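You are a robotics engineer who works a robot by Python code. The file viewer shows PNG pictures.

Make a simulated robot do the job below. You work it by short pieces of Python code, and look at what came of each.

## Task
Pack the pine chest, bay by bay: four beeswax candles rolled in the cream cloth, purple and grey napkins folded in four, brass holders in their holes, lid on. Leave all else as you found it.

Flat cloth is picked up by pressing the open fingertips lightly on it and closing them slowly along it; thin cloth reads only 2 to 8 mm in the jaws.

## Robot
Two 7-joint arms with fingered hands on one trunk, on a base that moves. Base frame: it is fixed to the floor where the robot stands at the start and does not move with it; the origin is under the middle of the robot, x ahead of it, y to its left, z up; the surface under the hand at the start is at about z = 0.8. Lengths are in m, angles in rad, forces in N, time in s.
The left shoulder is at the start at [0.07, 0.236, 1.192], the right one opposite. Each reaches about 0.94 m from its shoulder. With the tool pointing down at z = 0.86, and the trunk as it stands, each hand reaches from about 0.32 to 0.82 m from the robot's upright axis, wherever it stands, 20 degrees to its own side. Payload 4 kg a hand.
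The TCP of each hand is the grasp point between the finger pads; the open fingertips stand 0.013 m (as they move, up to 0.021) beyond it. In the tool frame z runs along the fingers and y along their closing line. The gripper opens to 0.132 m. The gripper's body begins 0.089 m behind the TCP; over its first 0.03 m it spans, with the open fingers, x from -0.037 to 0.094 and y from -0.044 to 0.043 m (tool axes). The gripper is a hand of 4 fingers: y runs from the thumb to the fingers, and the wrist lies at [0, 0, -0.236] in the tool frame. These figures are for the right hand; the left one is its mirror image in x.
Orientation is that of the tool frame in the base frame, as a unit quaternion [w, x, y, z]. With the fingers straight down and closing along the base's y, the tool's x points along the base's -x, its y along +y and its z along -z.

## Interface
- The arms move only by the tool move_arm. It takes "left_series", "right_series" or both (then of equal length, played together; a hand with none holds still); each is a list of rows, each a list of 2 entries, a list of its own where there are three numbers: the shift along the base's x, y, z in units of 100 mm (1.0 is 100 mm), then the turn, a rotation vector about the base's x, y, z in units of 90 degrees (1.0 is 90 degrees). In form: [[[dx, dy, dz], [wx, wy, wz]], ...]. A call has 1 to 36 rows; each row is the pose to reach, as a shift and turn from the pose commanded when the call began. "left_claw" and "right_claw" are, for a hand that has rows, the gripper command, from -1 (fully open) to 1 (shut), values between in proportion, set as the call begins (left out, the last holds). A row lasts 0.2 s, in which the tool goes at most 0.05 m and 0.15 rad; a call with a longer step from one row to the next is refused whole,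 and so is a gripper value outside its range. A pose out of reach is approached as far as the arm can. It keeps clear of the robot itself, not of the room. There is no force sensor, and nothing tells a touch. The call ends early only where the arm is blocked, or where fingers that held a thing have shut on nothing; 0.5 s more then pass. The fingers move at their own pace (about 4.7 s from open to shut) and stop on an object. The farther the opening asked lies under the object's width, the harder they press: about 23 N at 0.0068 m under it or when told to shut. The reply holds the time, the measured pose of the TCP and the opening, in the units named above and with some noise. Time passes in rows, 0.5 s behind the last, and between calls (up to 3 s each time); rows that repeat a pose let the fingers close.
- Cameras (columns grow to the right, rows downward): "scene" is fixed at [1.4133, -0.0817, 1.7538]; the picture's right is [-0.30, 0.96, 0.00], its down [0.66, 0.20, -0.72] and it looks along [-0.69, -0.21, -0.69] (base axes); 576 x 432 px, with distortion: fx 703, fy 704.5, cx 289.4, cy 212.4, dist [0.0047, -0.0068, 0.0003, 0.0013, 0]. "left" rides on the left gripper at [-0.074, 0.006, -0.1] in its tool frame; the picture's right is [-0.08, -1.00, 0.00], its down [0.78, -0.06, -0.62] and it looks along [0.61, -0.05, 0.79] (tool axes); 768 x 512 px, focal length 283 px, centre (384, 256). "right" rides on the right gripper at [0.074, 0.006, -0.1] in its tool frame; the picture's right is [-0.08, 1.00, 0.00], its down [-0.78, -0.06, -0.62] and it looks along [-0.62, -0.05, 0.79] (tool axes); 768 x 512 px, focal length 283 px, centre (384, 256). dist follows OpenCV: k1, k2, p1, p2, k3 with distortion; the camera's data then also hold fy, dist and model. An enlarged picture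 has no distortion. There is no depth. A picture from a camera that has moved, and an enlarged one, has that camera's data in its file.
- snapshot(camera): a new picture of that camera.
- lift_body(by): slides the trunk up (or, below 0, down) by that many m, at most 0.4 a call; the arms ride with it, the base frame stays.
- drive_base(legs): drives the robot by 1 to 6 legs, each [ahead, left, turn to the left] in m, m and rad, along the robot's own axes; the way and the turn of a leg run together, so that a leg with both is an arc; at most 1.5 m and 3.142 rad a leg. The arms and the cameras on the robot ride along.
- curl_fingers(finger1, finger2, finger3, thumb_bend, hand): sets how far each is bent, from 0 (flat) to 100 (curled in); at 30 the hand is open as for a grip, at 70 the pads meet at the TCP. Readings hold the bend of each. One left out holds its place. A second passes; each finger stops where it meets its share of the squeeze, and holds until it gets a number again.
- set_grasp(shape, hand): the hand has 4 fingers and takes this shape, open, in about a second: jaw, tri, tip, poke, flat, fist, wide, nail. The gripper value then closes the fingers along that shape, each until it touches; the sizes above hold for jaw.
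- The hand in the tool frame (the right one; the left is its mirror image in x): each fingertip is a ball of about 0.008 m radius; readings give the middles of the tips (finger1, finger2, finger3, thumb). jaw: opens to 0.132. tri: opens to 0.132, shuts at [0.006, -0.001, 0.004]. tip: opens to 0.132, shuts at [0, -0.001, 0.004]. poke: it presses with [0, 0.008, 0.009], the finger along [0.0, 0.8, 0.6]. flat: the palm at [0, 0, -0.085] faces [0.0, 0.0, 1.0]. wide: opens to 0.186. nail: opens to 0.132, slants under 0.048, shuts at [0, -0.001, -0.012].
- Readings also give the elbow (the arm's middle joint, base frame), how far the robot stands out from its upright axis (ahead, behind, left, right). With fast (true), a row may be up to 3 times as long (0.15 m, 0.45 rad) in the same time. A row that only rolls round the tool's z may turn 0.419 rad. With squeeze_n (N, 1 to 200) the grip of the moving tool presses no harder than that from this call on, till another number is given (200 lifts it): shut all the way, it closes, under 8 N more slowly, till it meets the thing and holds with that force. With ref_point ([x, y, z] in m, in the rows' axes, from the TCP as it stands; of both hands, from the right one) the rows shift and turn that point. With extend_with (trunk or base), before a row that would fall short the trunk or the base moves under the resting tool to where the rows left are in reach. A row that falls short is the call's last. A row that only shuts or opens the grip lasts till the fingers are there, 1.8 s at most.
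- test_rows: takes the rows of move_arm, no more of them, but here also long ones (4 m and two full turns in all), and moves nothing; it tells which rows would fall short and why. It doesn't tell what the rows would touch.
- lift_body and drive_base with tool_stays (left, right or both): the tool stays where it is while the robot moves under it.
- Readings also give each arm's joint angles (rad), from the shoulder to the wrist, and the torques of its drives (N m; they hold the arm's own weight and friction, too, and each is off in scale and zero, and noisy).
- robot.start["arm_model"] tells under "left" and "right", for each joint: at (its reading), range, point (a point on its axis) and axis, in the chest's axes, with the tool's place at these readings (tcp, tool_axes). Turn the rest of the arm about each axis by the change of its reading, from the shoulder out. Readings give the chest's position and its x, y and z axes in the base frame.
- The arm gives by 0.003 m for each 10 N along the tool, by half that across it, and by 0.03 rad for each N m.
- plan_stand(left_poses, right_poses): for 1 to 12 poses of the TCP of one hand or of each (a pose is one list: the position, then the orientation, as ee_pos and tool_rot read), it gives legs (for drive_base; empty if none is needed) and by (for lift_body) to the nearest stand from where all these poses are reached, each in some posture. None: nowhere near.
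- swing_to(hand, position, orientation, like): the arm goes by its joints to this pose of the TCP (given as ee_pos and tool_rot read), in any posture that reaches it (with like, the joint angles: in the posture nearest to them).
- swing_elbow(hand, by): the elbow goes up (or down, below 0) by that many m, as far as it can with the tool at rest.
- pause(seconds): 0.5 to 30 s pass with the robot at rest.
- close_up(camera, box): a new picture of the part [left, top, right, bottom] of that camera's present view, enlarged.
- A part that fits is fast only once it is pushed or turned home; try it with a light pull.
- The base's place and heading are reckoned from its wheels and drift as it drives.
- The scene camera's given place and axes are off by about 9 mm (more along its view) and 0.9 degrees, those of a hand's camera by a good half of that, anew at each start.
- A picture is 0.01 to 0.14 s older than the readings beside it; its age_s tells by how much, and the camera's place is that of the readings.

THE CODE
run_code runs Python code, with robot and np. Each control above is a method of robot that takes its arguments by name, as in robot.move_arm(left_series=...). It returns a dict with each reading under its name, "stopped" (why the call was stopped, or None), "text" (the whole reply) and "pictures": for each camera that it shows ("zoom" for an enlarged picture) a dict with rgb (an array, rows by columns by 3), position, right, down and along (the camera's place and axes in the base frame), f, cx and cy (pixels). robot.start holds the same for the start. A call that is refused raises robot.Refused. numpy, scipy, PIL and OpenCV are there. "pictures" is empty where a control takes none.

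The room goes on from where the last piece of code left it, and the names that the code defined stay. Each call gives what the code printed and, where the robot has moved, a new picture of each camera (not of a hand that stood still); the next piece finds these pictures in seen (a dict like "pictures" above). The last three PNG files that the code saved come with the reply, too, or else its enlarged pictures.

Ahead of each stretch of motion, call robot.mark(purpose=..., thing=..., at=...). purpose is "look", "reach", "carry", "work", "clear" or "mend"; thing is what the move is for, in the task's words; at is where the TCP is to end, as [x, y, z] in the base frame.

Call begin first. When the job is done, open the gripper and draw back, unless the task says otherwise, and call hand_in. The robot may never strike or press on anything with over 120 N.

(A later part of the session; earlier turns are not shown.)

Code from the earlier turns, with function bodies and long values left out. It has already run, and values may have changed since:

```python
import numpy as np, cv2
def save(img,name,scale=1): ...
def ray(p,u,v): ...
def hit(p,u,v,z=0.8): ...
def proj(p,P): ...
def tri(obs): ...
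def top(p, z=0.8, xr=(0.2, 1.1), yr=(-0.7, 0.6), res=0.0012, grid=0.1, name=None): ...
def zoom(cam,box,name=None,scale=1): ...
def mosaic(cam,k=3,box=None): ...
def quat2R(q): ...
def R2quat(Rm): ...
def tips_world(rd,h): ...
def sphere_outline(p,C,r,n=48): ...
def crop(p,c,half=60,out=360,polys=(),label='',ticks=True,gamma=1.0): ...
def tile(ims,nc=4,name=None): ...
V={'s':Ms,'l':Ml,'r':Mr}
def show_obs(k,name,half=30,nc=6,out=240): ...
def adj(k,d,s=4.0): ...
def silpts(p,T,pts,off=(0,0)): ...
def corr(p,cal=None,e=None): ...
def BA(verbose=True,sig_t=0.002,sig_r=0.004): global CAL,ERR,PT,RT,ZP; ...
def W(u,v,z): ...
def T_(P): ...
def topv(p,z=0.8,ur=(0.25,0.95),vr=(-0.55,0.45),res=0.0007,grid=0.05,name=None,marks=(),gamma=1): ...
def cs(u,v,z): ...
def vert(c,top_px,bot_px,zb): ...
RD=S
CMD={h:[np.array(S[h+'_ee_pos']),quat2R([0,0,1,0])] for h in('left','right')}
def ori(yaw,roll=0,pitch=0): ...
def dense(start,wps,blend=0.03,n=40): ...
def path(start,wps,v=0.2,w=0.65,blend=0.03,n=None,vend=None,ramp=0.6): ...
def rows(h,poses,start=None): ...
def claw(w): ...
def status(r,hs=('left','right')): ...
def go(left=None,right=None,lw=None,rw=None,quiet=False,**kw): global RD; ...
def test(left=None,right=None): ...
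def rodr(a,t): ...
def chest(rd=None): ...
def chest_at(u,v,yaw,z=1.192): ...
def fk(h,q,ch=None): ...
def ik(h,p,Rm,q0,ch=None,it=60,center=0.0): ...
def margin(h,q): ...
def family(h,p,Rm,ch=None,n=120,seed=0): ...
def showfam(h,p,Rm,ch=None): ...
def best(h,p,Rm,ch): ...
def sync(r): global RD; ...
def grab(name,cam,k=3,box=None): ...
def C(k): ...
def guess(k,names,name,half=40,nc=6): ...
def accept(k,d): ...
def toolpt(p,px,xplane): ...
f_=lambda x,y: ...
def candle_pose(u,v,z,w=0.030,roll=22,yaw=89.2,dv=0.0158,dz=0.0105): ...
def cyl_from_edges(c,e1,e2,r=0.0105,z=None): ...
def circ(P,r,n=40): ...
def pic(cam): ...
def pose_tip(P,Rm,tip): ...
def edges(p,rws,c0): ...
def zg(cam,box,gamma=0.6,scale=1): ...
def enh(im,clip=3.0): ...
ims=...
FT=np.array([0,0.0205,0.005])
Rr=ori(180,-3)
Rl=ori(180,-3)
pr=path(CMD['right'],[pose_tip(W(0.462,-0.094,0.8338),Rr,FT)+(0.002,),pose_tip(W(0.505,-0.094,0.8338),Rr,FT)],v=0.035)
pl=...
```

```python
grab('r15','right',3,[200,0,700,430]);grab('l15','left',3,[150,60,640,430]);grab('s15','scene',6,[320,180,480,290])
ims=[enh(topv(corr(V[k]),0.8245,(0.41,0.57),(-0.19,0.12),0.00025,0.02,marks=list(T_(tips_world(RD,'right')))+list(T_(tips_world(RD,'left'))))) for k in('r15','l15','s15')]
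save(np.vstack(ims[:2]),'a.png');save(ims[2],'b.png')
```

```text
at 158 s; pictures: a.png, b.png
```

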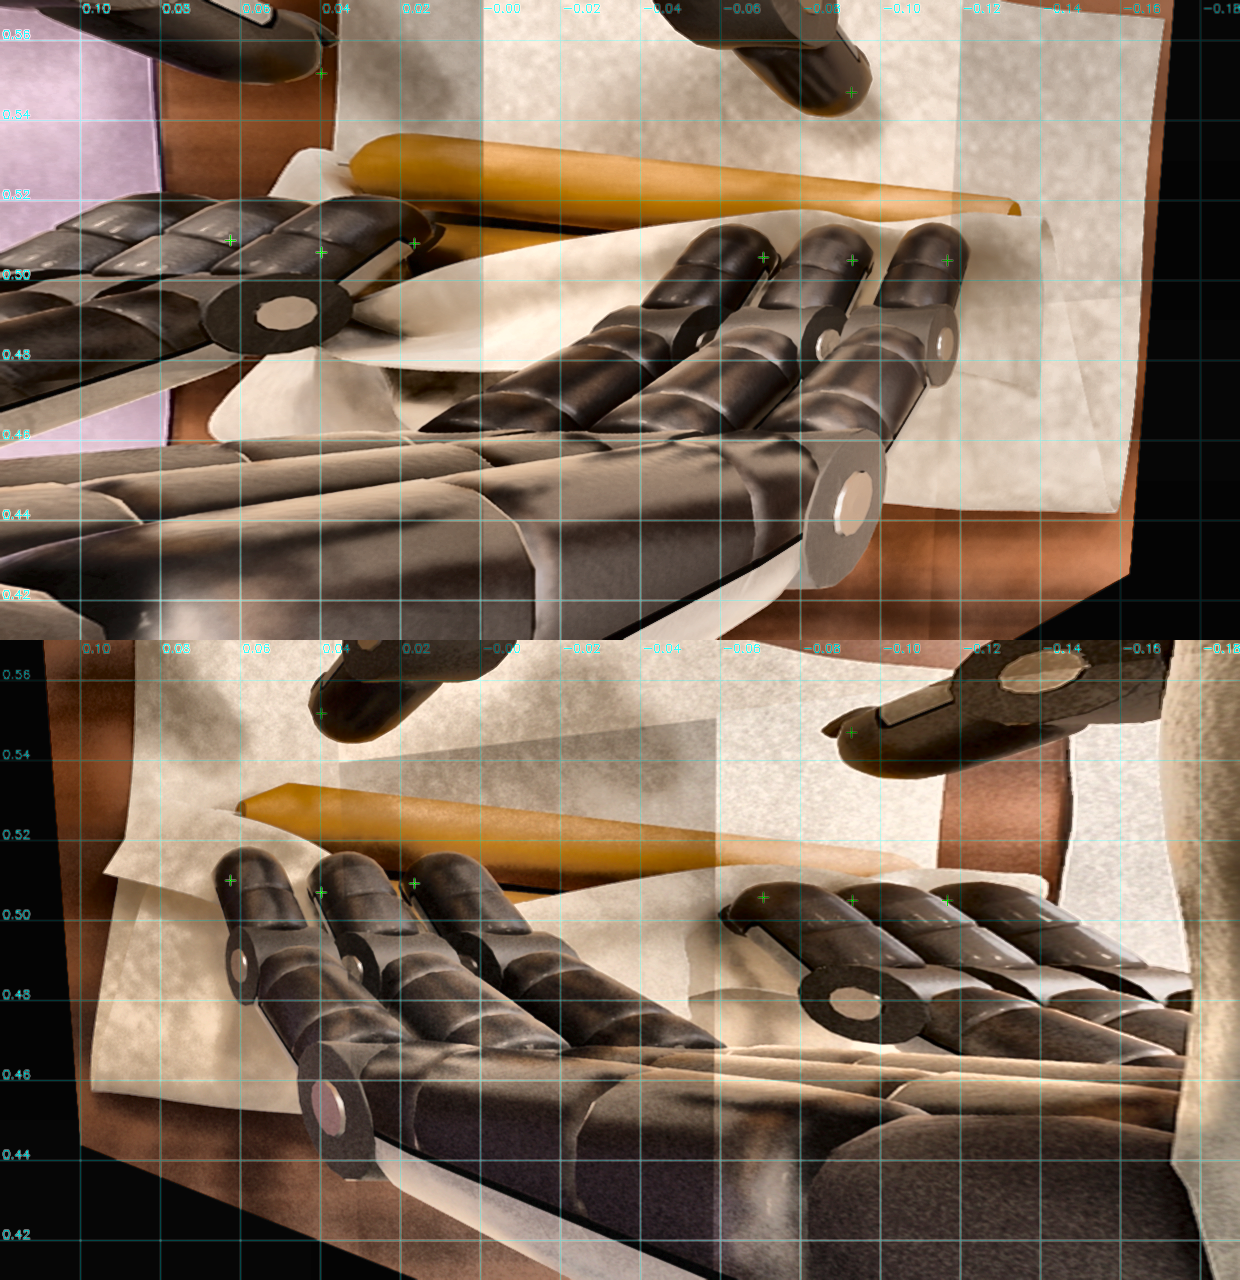

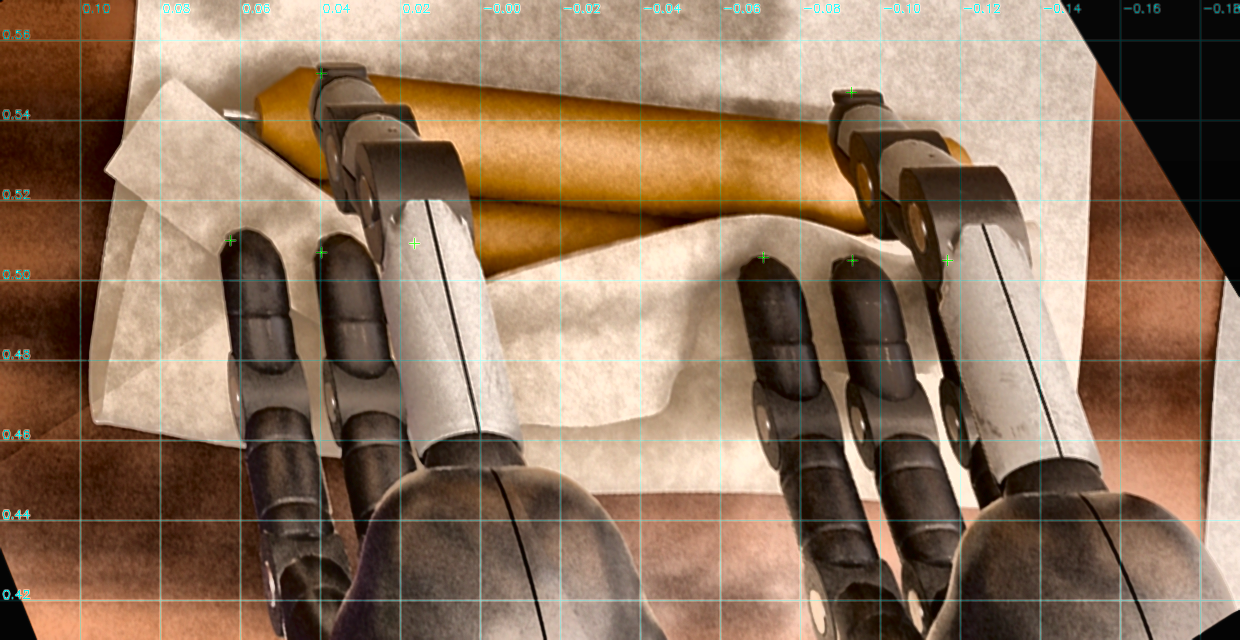

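```python
pr=path(CMD['right'],[pose_tip(W(0.503,-0.094,0.853),Rr,FT)+(0.01,),pose_tip(W(0.460,-0.097,0.853),Rr,FT)+(0.01,),pose_tip(W(0.460,-0.097,0.8333),Rr,FT)+(0.004,),pose_tip(W(0.532,-0.097,0.8333),Rr,FT)],v=0.05)
pl=path(CMD['left'],[pose_tip(W(0.508,0.038,0.853),Rl,FT)+(0.01,),pose_tip(W(0.461,0.016,0.853),Rl,FT)+(0.01,),pose_tip(W(0.461,0.016,0.8324),Rl,FT)+(0.004,),pose_tip(W(0.538,0.016,0.8324),Rl,FT)],v=0.05,n=len(pr))
test(left=pl,right=pr)
robot.mark(purpose='work',thing='cream cloth over the candles',at=pr[-1][0].tolist())
go(left=pl,right=pr)
save(zg('scene',[320,160,500,295],0.8,2),'c.png')
save(enh(zg('right',[260,0,700,420],0.8,1.5),2),'a.png');save(enh(zg('left',[100,20,540,440],0.7,1.5),2),'b.png')
```

```text
every row is in reach
left fingertips at the last pose, as now bent (base frame): [[0.528, -0.111, 0.833], [0.52, -0.133, 0.833], [0.514, -0.155, 0.833], [0.561, -0.144, 0.838]]
right fingertips at the last pose, as now bent (base frame): [[0.479, -0.262, 0.833], [0.485, -0.24, 0.833], [0.492, -0.218, 0.833], [0.525, -0.252, 0.837]]
left uvz [0.5567 0.0156 0.8395] err mm [-1.6 -0.4  1. ] deg [-0.1 -0.1  0.1] w 0.0248 bend [63.0, 62.0, 63.0, 62.0] q [ 1.82  0.04 -2.08  1.45 -1.09  0.25 -0.2 ]
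right uvz [ 0.5524 -0.097   0.8394] err mm [0.2 0.  0. ] deg [0.2 0.1 0.1] w 0.0244 bend [63.0, 63.0, 63.0, 62.0] q [ 1.92  0.38 -2.21  1.74 -1.01  0.19 -0.19]
t 161.7 stopped None base [-0.0036, -0.0007, -0.226] chest z 1.1912
at 162 s; pictures: scene, right, left, c.png, a.png, b.png
```

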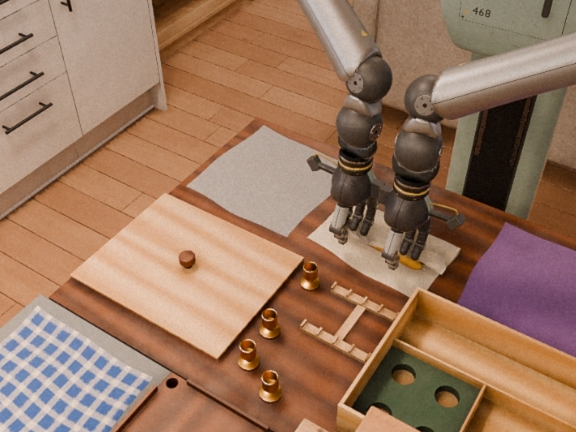

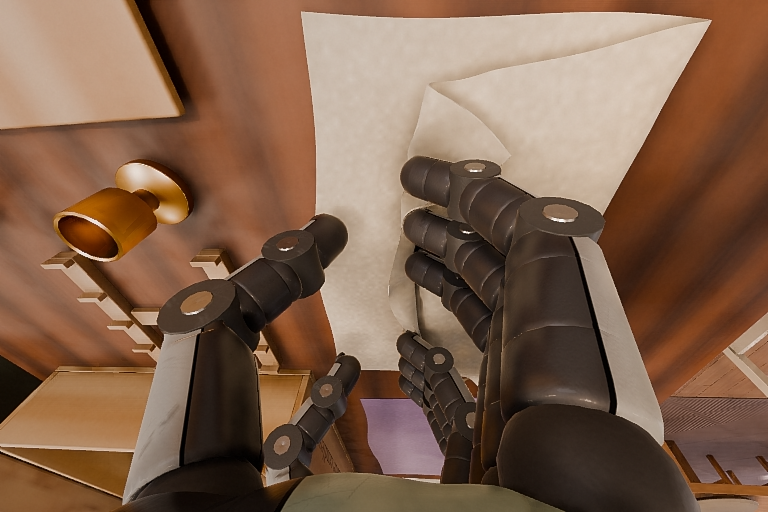

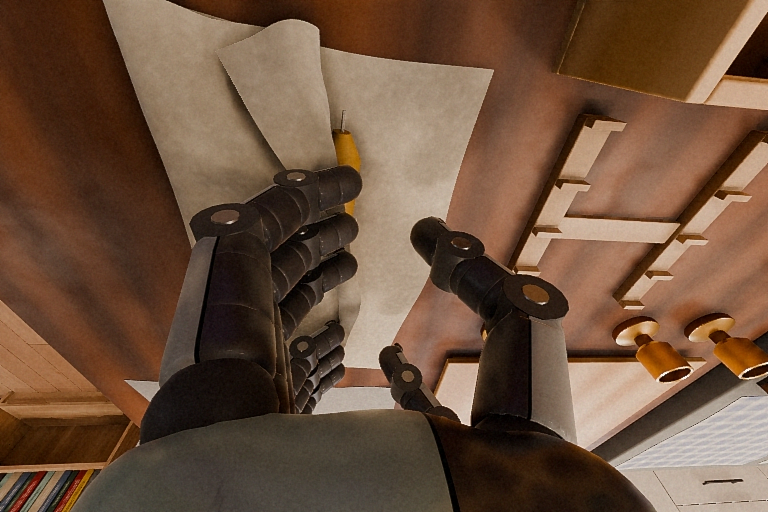

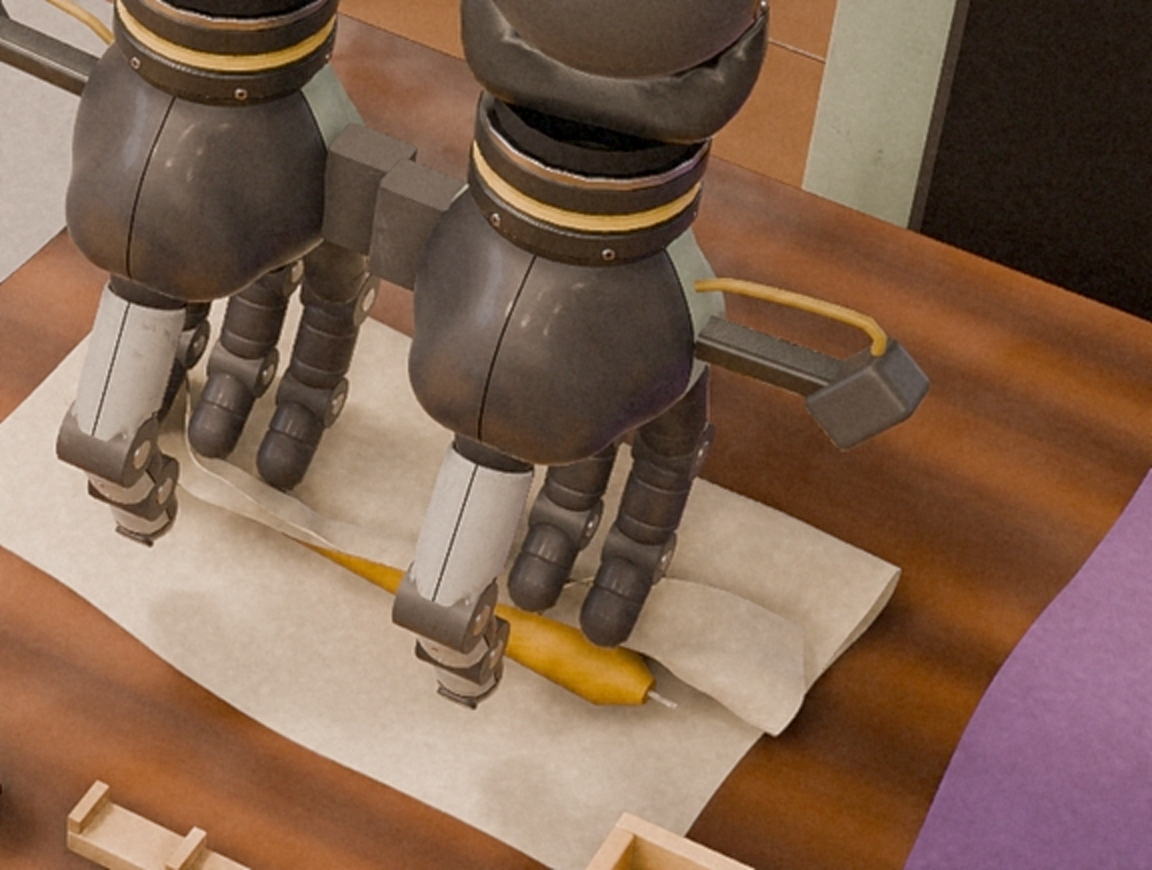

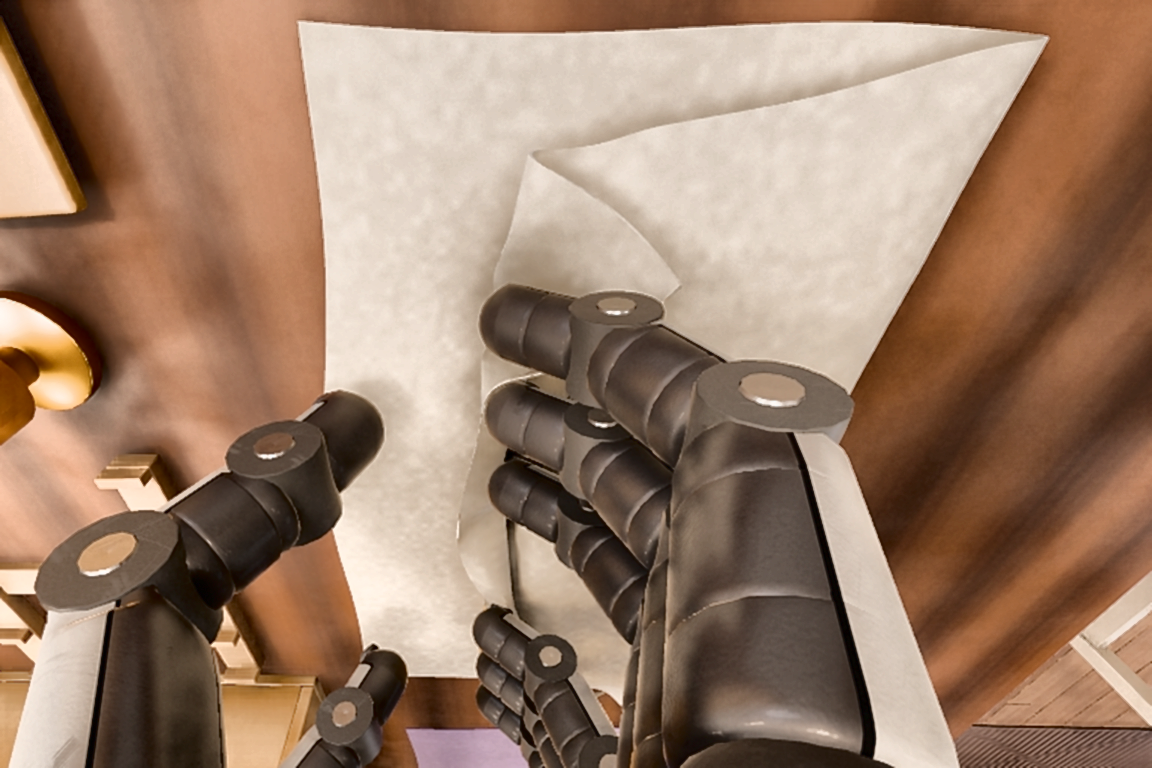

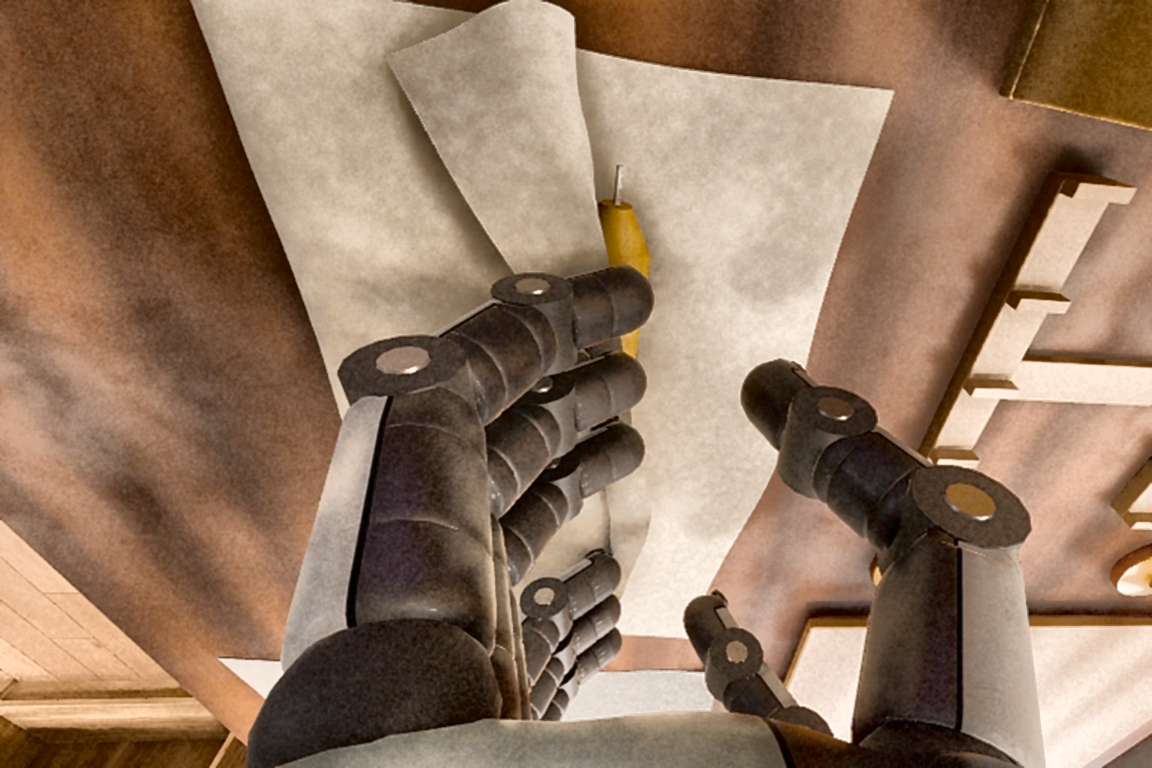

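```python
pr=path(CMD['right'],[(CMD['right'][0]+W(0.008,-0.004,0.03),None,0.02),(W(0.565,-0.135,0.905),ori(205))],v=0.12)
pl=path(CMD['left'],[(CMD['left'][0]+W(0.008,0.004,0.03),None,0.02),(W(0.565,0.06,0.905),ori(155))],v=0.12,n=len(pr))
robot.mark(purpose='reach',thing='cream cloth, far corners',at=W(0.59,-0.135,0.815).tolist())
go(left=pl,right=pr)
for h in('right','left'):
    RD=robot.set_grasp(shape='tip',hand=h);print(RD[h+'_fingertips'],RD[h+'_bend'],RD[h+'_width'],RD['time_s'])
grab('s16','scene',6,[300,170,480,305]);save(V['s16']['rgb'],'c.png',1.2)
save(enh(topv(corr(V['s16']),0.80,(0.40,0.65),(-0.19,0.14),0.0003,0.02),2),'b.png')
```

```text
left uvz [0.5639 0.06   0.9059] err mm [-1.1 -0.   0.9] deg [-0.1 -0.1  0.2] w 0.0248 bend [63.0, 62.0, 63.0, 62.0] q [ 1.98  0.12 -2.12  1.49 -1.1   0.44 -0.69]
right uvz [ 0.5659 -0.1347  0.9049] err mm [ 0.9  0.3 -0.1] deg [ 0.  -0.   0.1] w 0.0244 bend [63.0, 63.0, 63.0, 62.0] q [ 2.05  0.44 -2.21  1.7  -1.1   0.37 -0.75]
t 163.9 stopped None base [-0.0036, -0.0008, -0.226] chest z 1.1919
[[0.0228, 0.0945, -0.0056], [0.0, 0.0722, 0.0058], [-0.0226, 0.0935, -0.0065], [-0.001, -0.0726, 0.0051]] [9.0, 31.0, 10.0, 32.0] 0.1316 164.8
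[[-0.0229, 0.0931, -0.005], [-0.0002, 0.0729, 0.0055], [0.023, 0.0953, -0.0058], [0.0008, -0.0713, 0.0061]] [9.0, 31.0, 10.0, 32.0] 0.1312 165.7
at 166 s; pictures: scene, right, left, c.png, b.png
```

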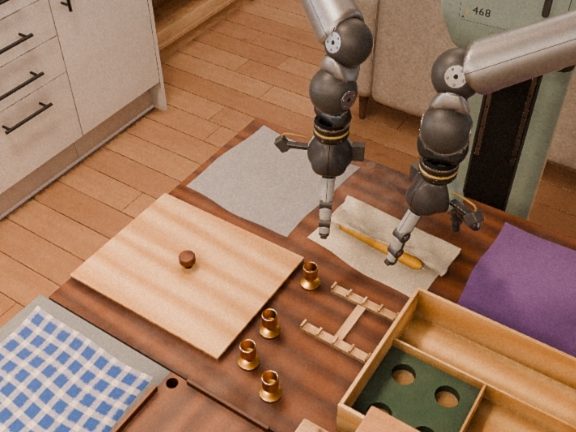

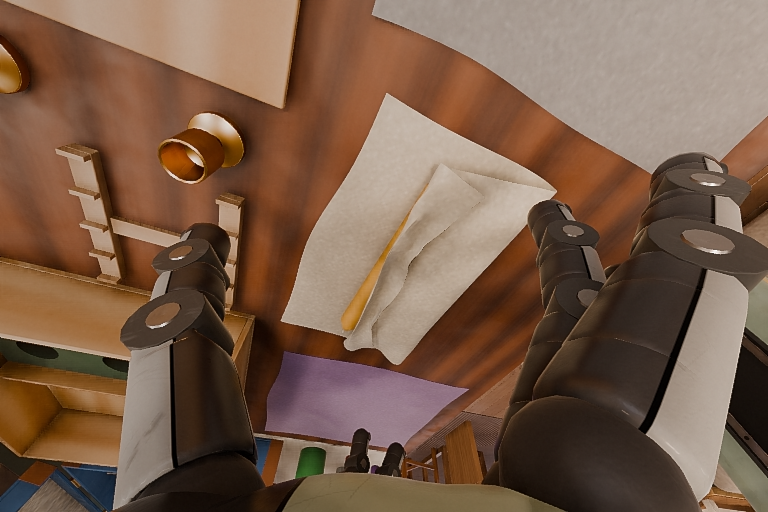

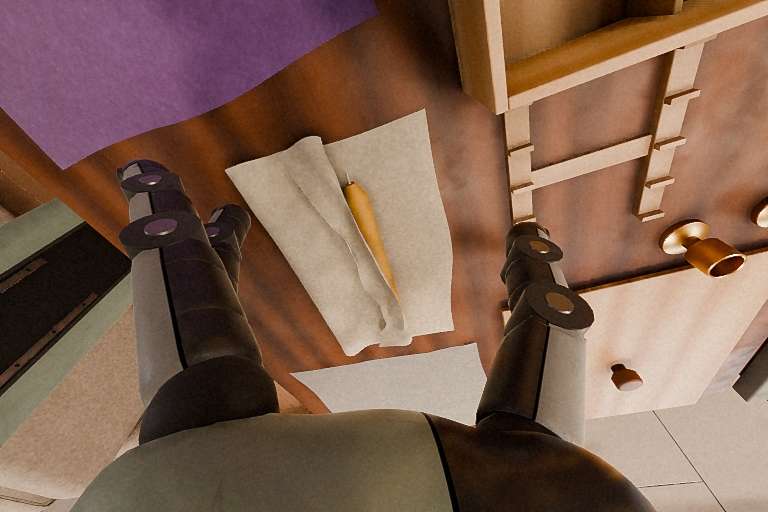

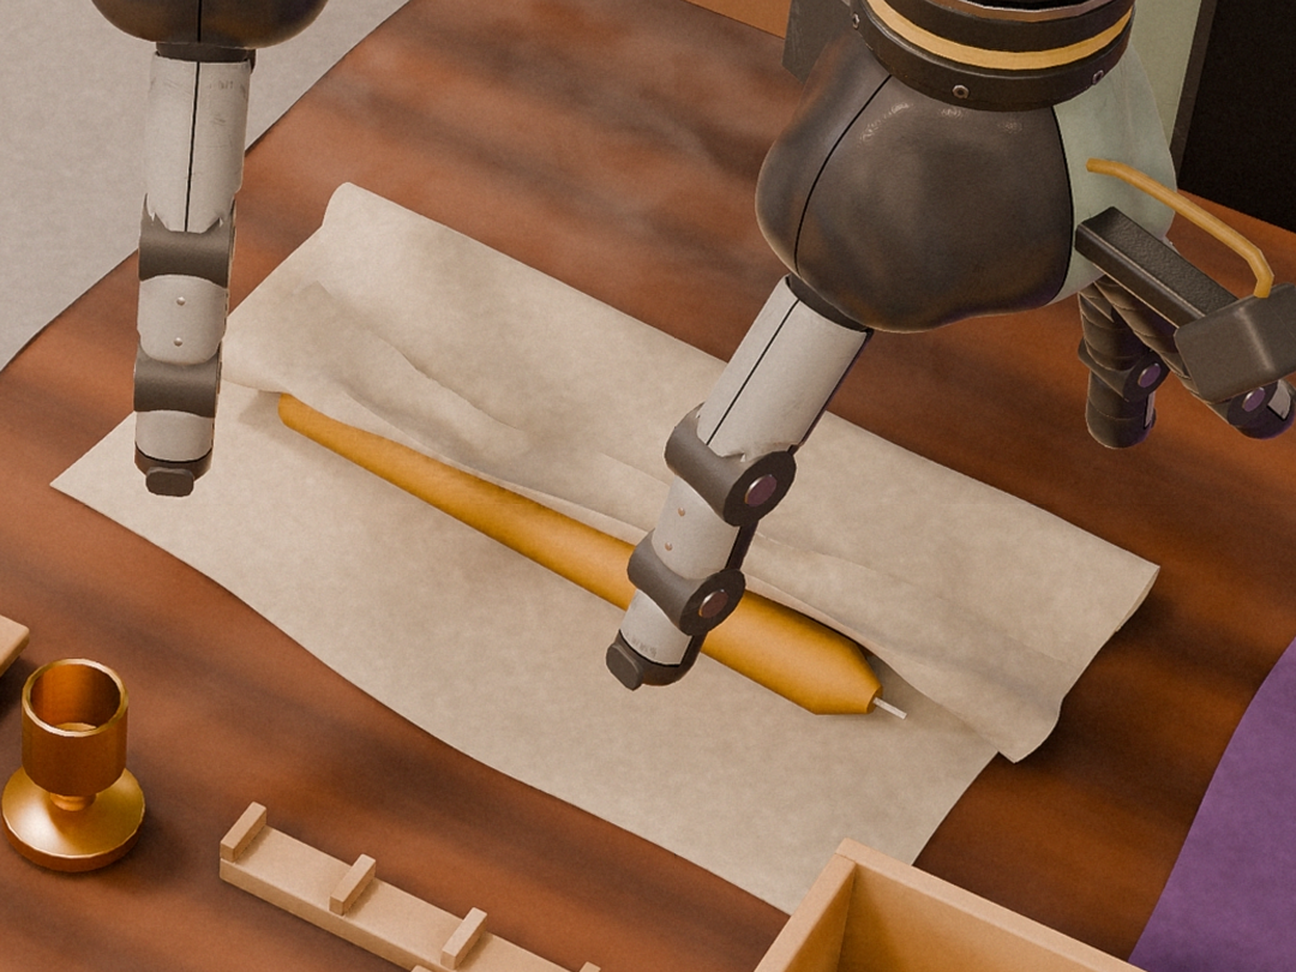

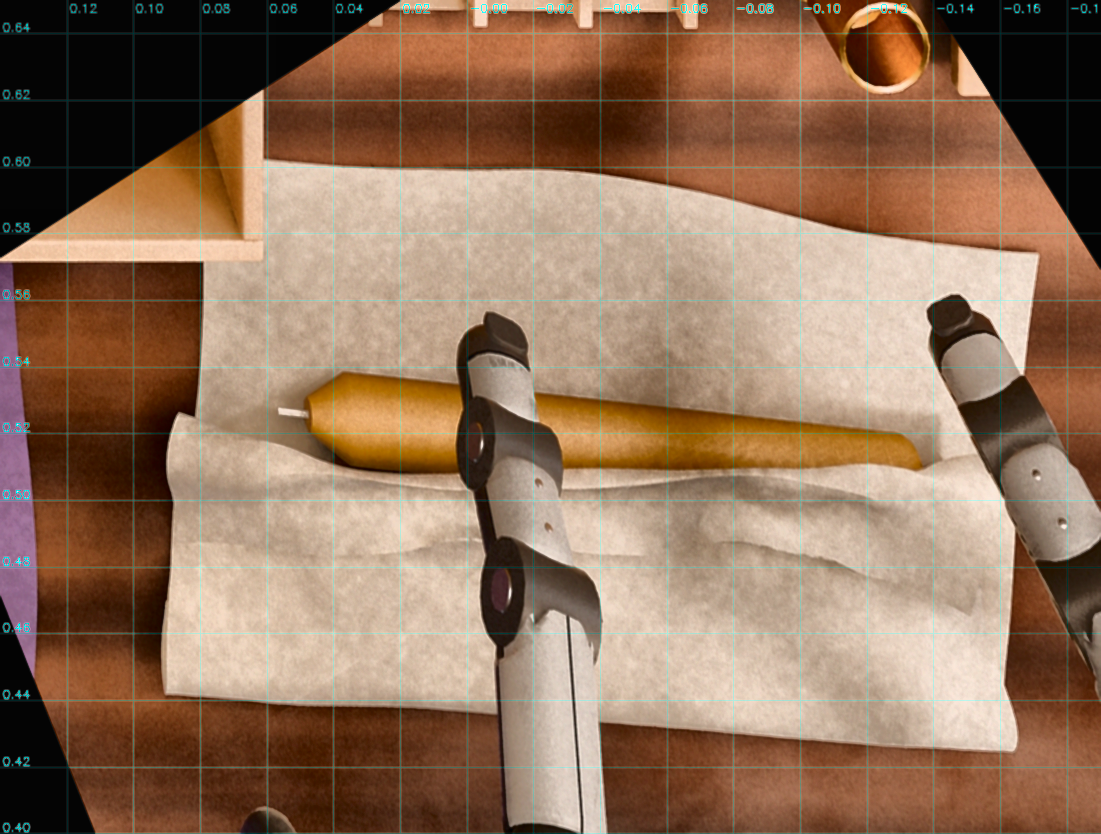

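```python
grab('r16','right',5,[270,80,580,380]);grab('l16','left',5,[210,90,480,370])
save(enh(V['r16']['rgb'],2.5),'a.png',0.9);save(enh(V['l16']['rgb'],2.5),'b.png')
```

```text
at 166 s; pictures: a.png, b.png
```

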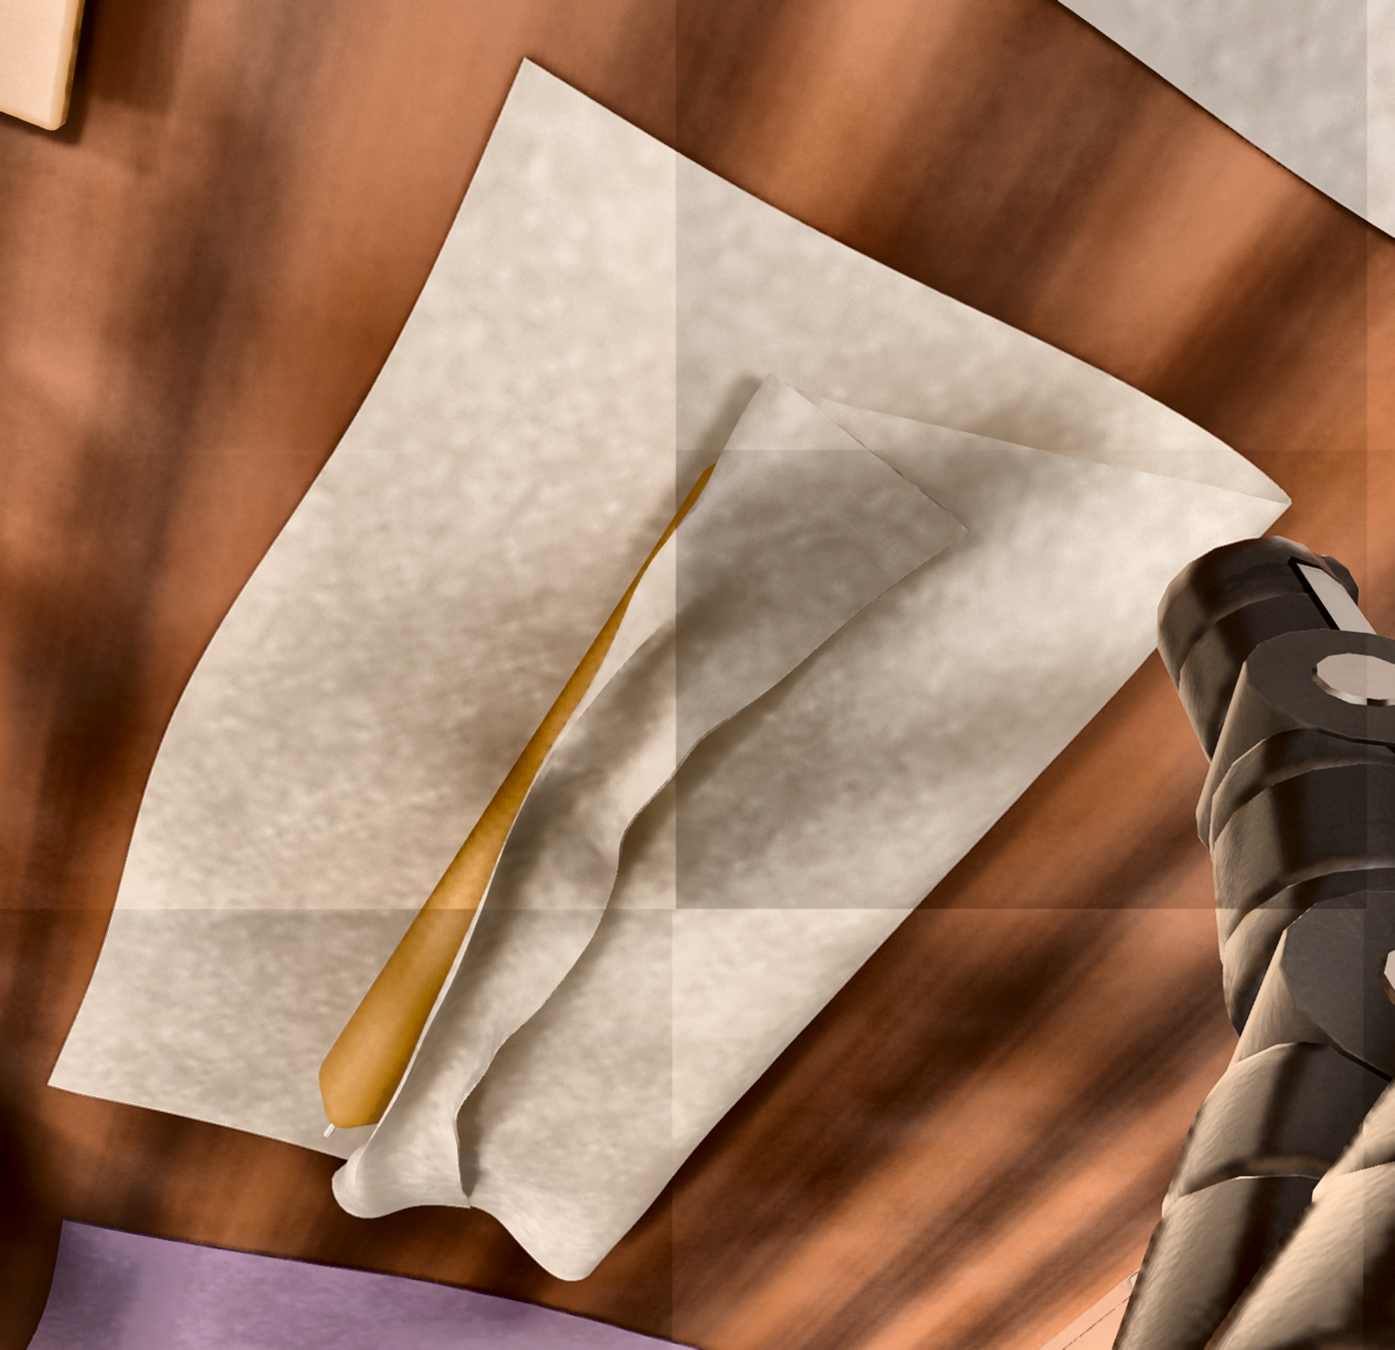

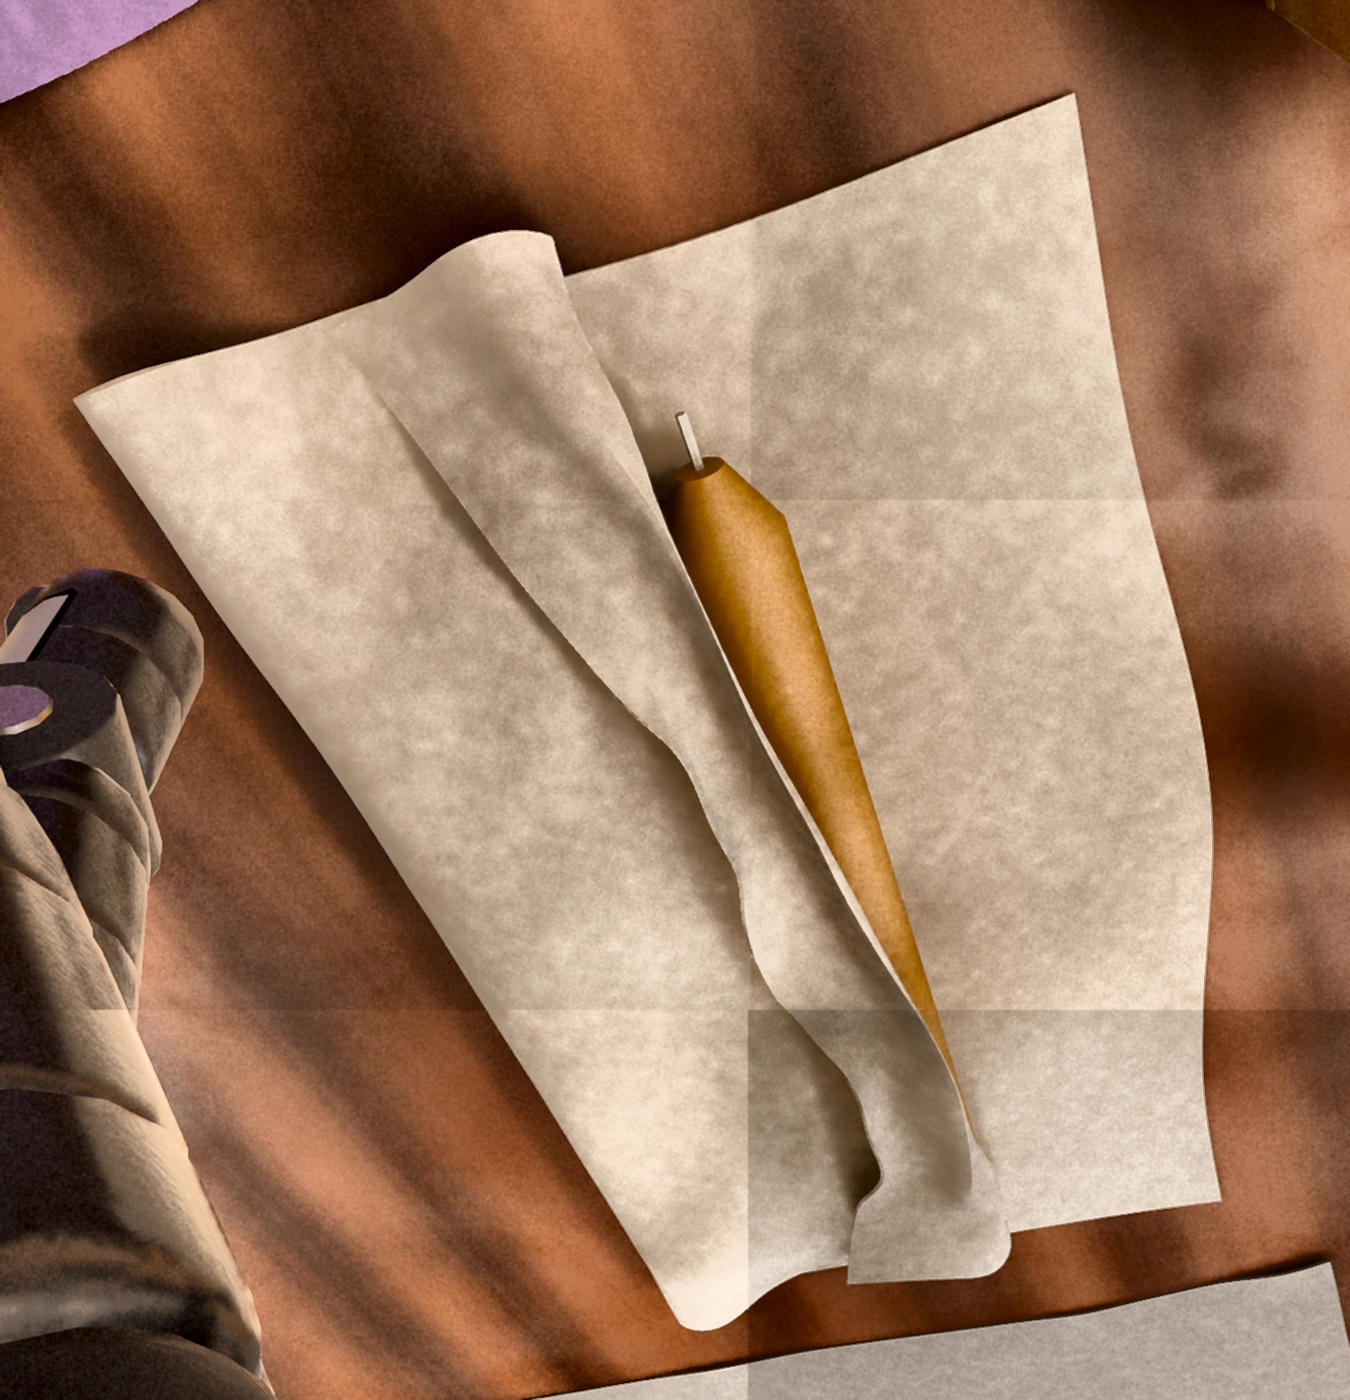

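```python
cr,cl=corr(V['r16']),corr(V['l16']);cs_=corr(V['s16'])
def rp(x,y): return (cr,x/0.9,y/0.9)
def sp(x,y): return (cs_,x/1.2,y/1.2)
for n,o in dict(FR=[rp(524,58),(cl,1221,1201),sp(50,484)],FL=[rp(47,1084),(cl,1075,93)],wick=[rp(327,1135),(cl,682,414),sp(905,716)],hookR=[rp(968,530),(cl,848,1283)],hookL=[rp(470,1207),(cl,338,335)],ridgeL=[rp(335,1190),(cl,552,237),sp(1015,762)],foldL=[rp(575,1279),(cl,75,400),sp(1159,568)],ridgeR=[rp(770,373),(cl,1003,1266)],bump=[rp(625,830),(cl,845,1075)]).items():
    X,e=tri(o);print(n,T_(X),np.round(e,4), [T_(tri([a,o[-1]])[0]) for a in o[:2]] if len(o)==3 else '')
ims=[enh(topv(corr(V[k]),0.826,(0.43,0.57),(-0.19,0.12),0.00025,0.02),2) for k in('r16','l16')]
save(np.vstack(ims),'a.png')
```

```text
FR [ 0.5729 -0.1718  0.7973] [0.0019 0.0014 0.0011] [array([ 0.5744, -0.1717,  0.7999]), array([ 0.5714, -0.1725,  0.7964])]
FL [0.6042 0.0808 0.7983] [0.0011 0.0011] 
wick [0.5362 0.0608 0.8097] [0.0007 0.0012 0.0012] [array([0.5368, 0.0598, 0.8105]), array([0.5355, 0.0606, 0.8092])]
hookR [ 0.4861 -0.1389  0.8194] [0.0005 0.0005] 
hookL [0.4901 0.0884 0.8012] [0.0004 0.0004] 
ridgeL [0.5281 0.0891 0.8038] [0.0012 0.0011 0.0018] [array([0.5284, 0.0882, 0.8043]), array([0.5274, 0.0885, 0.8013])]
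foldL [0.4556 0.095  0.8126] [0.0011 0.0014 0.0011] [array([0.4565, 0.094 , 0.813 ]), array([0.4546, 0.0948, 0.8122])]
ridgeR [ 0.5235 -0.149   0.8162] [0.0031 0.0031] 
bump [ 0.5134 -0.0665  0.8246] [0.0008 0.0008]
at 166 s; pictures: a.png
```

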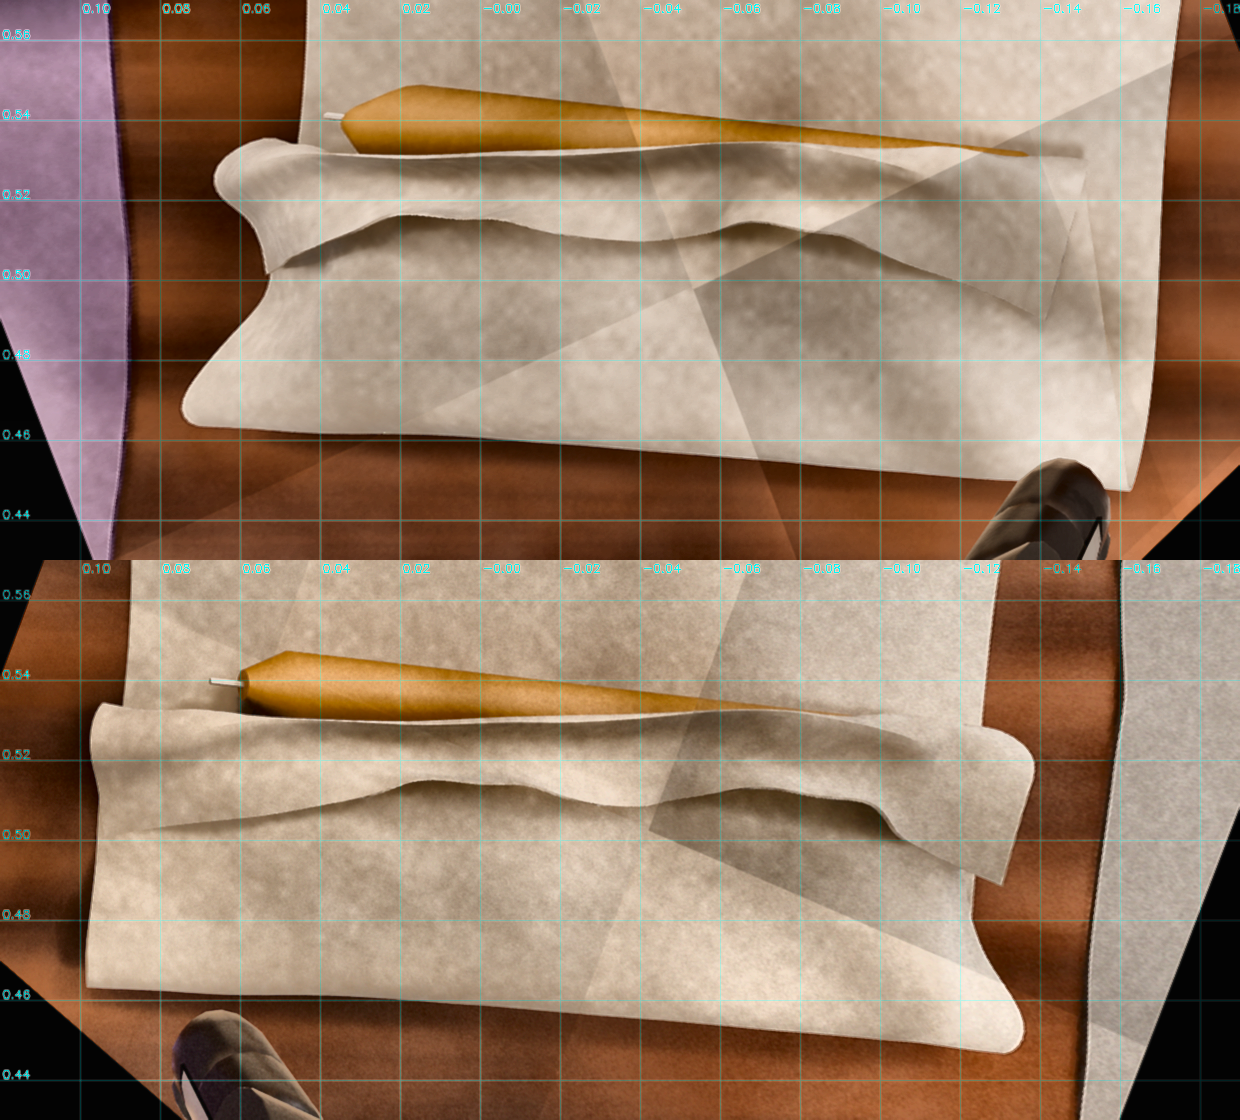

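```python
Rl=ori(176,-2);Rr=ori(265,0)
pl_,_=pose_tip(W(0.498,0.0765,0.811),Rl,[0,0.0225,0.005]);pr_=W(0.5245,-0.102,0.8385)
pl=path(CMD['left'],[(pl_+W(0.01,0,0.075),Rl,0.02),(pl_+W(0,0,0.032),Rl)],v=0.06,n=20)
pr=path(CMD['right'],[(pr_+W(0.005,-0.01,0.05),Rr,0.02),(pr_+W(0,0,0.018),Rr)],v=0.06,w=0.4,n=20)
test(left=pl,right=pr)
robot.mark(purpose='mend',thing='cream cloth, near flap',at=pr_.tolist())
go(left=pl,right=pr,lw=0.029,rw=0.026)
for h in('left','right'): print(T_(tips_world(RD,h)),RD[h+'_fingertips'])
grab('r17','right',3,[200,0,640,430]);grab('l17','left',3,[150,60,640,430])
ims=[enh(topv(corr(V[k]),z,(0.45,0.58),(-0.17,0.12),0.00025,0.02,marks=list(T_(tips_world(RD,h))[[1,3]])),2) for k,h,z in(('r17','right',0.8245),('l17','left',0.81))]
save(np.vstack(ims),'a.png');save(zg('scene',[290,170,490,320],0.8,2),'c.png')
```

```text
every row is in reach
left fingertips at the last pose, as now bent (base frame): [[0.44, -0.018, 0.85], [0.452, -0.047, 0.841], [0.422, -0.06, 0.852], [0.586, -0.095, 0.846]]
right fingertips at the last pose, as now bent (base frame): [[0.461, -0.346, 0.868], [0.45, -0.311, 0.851], [0.418, -0.33, 0.868], [0.503, -0.172, 0.853]]
left uvz [0.5184 0.0753 0.8492] err mm [-1.8  0.4  0.4] deg [-0.1  0.1 -0.2] w 0.0296 bend [2.0, 61.0, 1.0, 61.0] q [ 1.88  0.23 -2.09  1.71 -1.08  0.2  -0.23]
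right uvz [ 0.5245 -0.102   0.8561] err mm [ 0.   0.  -0.4] deg [-0.   0.2  0. ] w 0.026 bend [2.0, 62.0, 5.0, 62.0] q [ 1.97  0.4  -2.21  1.81 -1.03  0.25 -1.64]
t 170.2 stopped None base [-0.0036, -0.0008, -0.226] chest z 1.1925
[[0.4179 0.1067 0.8584]
 [0.4962 0.0769 0.8438]
 [0.4149 0.0601 0.8577]
 [0.5418 0.073  0.8471]] [[-0.0239, 0.1022, -0.0126], [0.0, 0.0225, 0.0047], [0.0228, 0.1018, -0.0119], [0.0006, -0.0234, 0.0029]]
[[ 0.5387 -0.2046  0.867 ]
 [ 0.5227 -0.1228  0.8515]
 [ 0.4925 -0.1975  0.8649]
 [ 0.5261 -0.079   0.8521]] [[0.023, 0.101, -0.0109], [0.0, 0.0209, 0.0046], [-0.0236, 0.098, -0.0086], [-0.0004, -0.023, 0.004]]
at 170 s; pictures: scene, right, left, a.png, c.png
```

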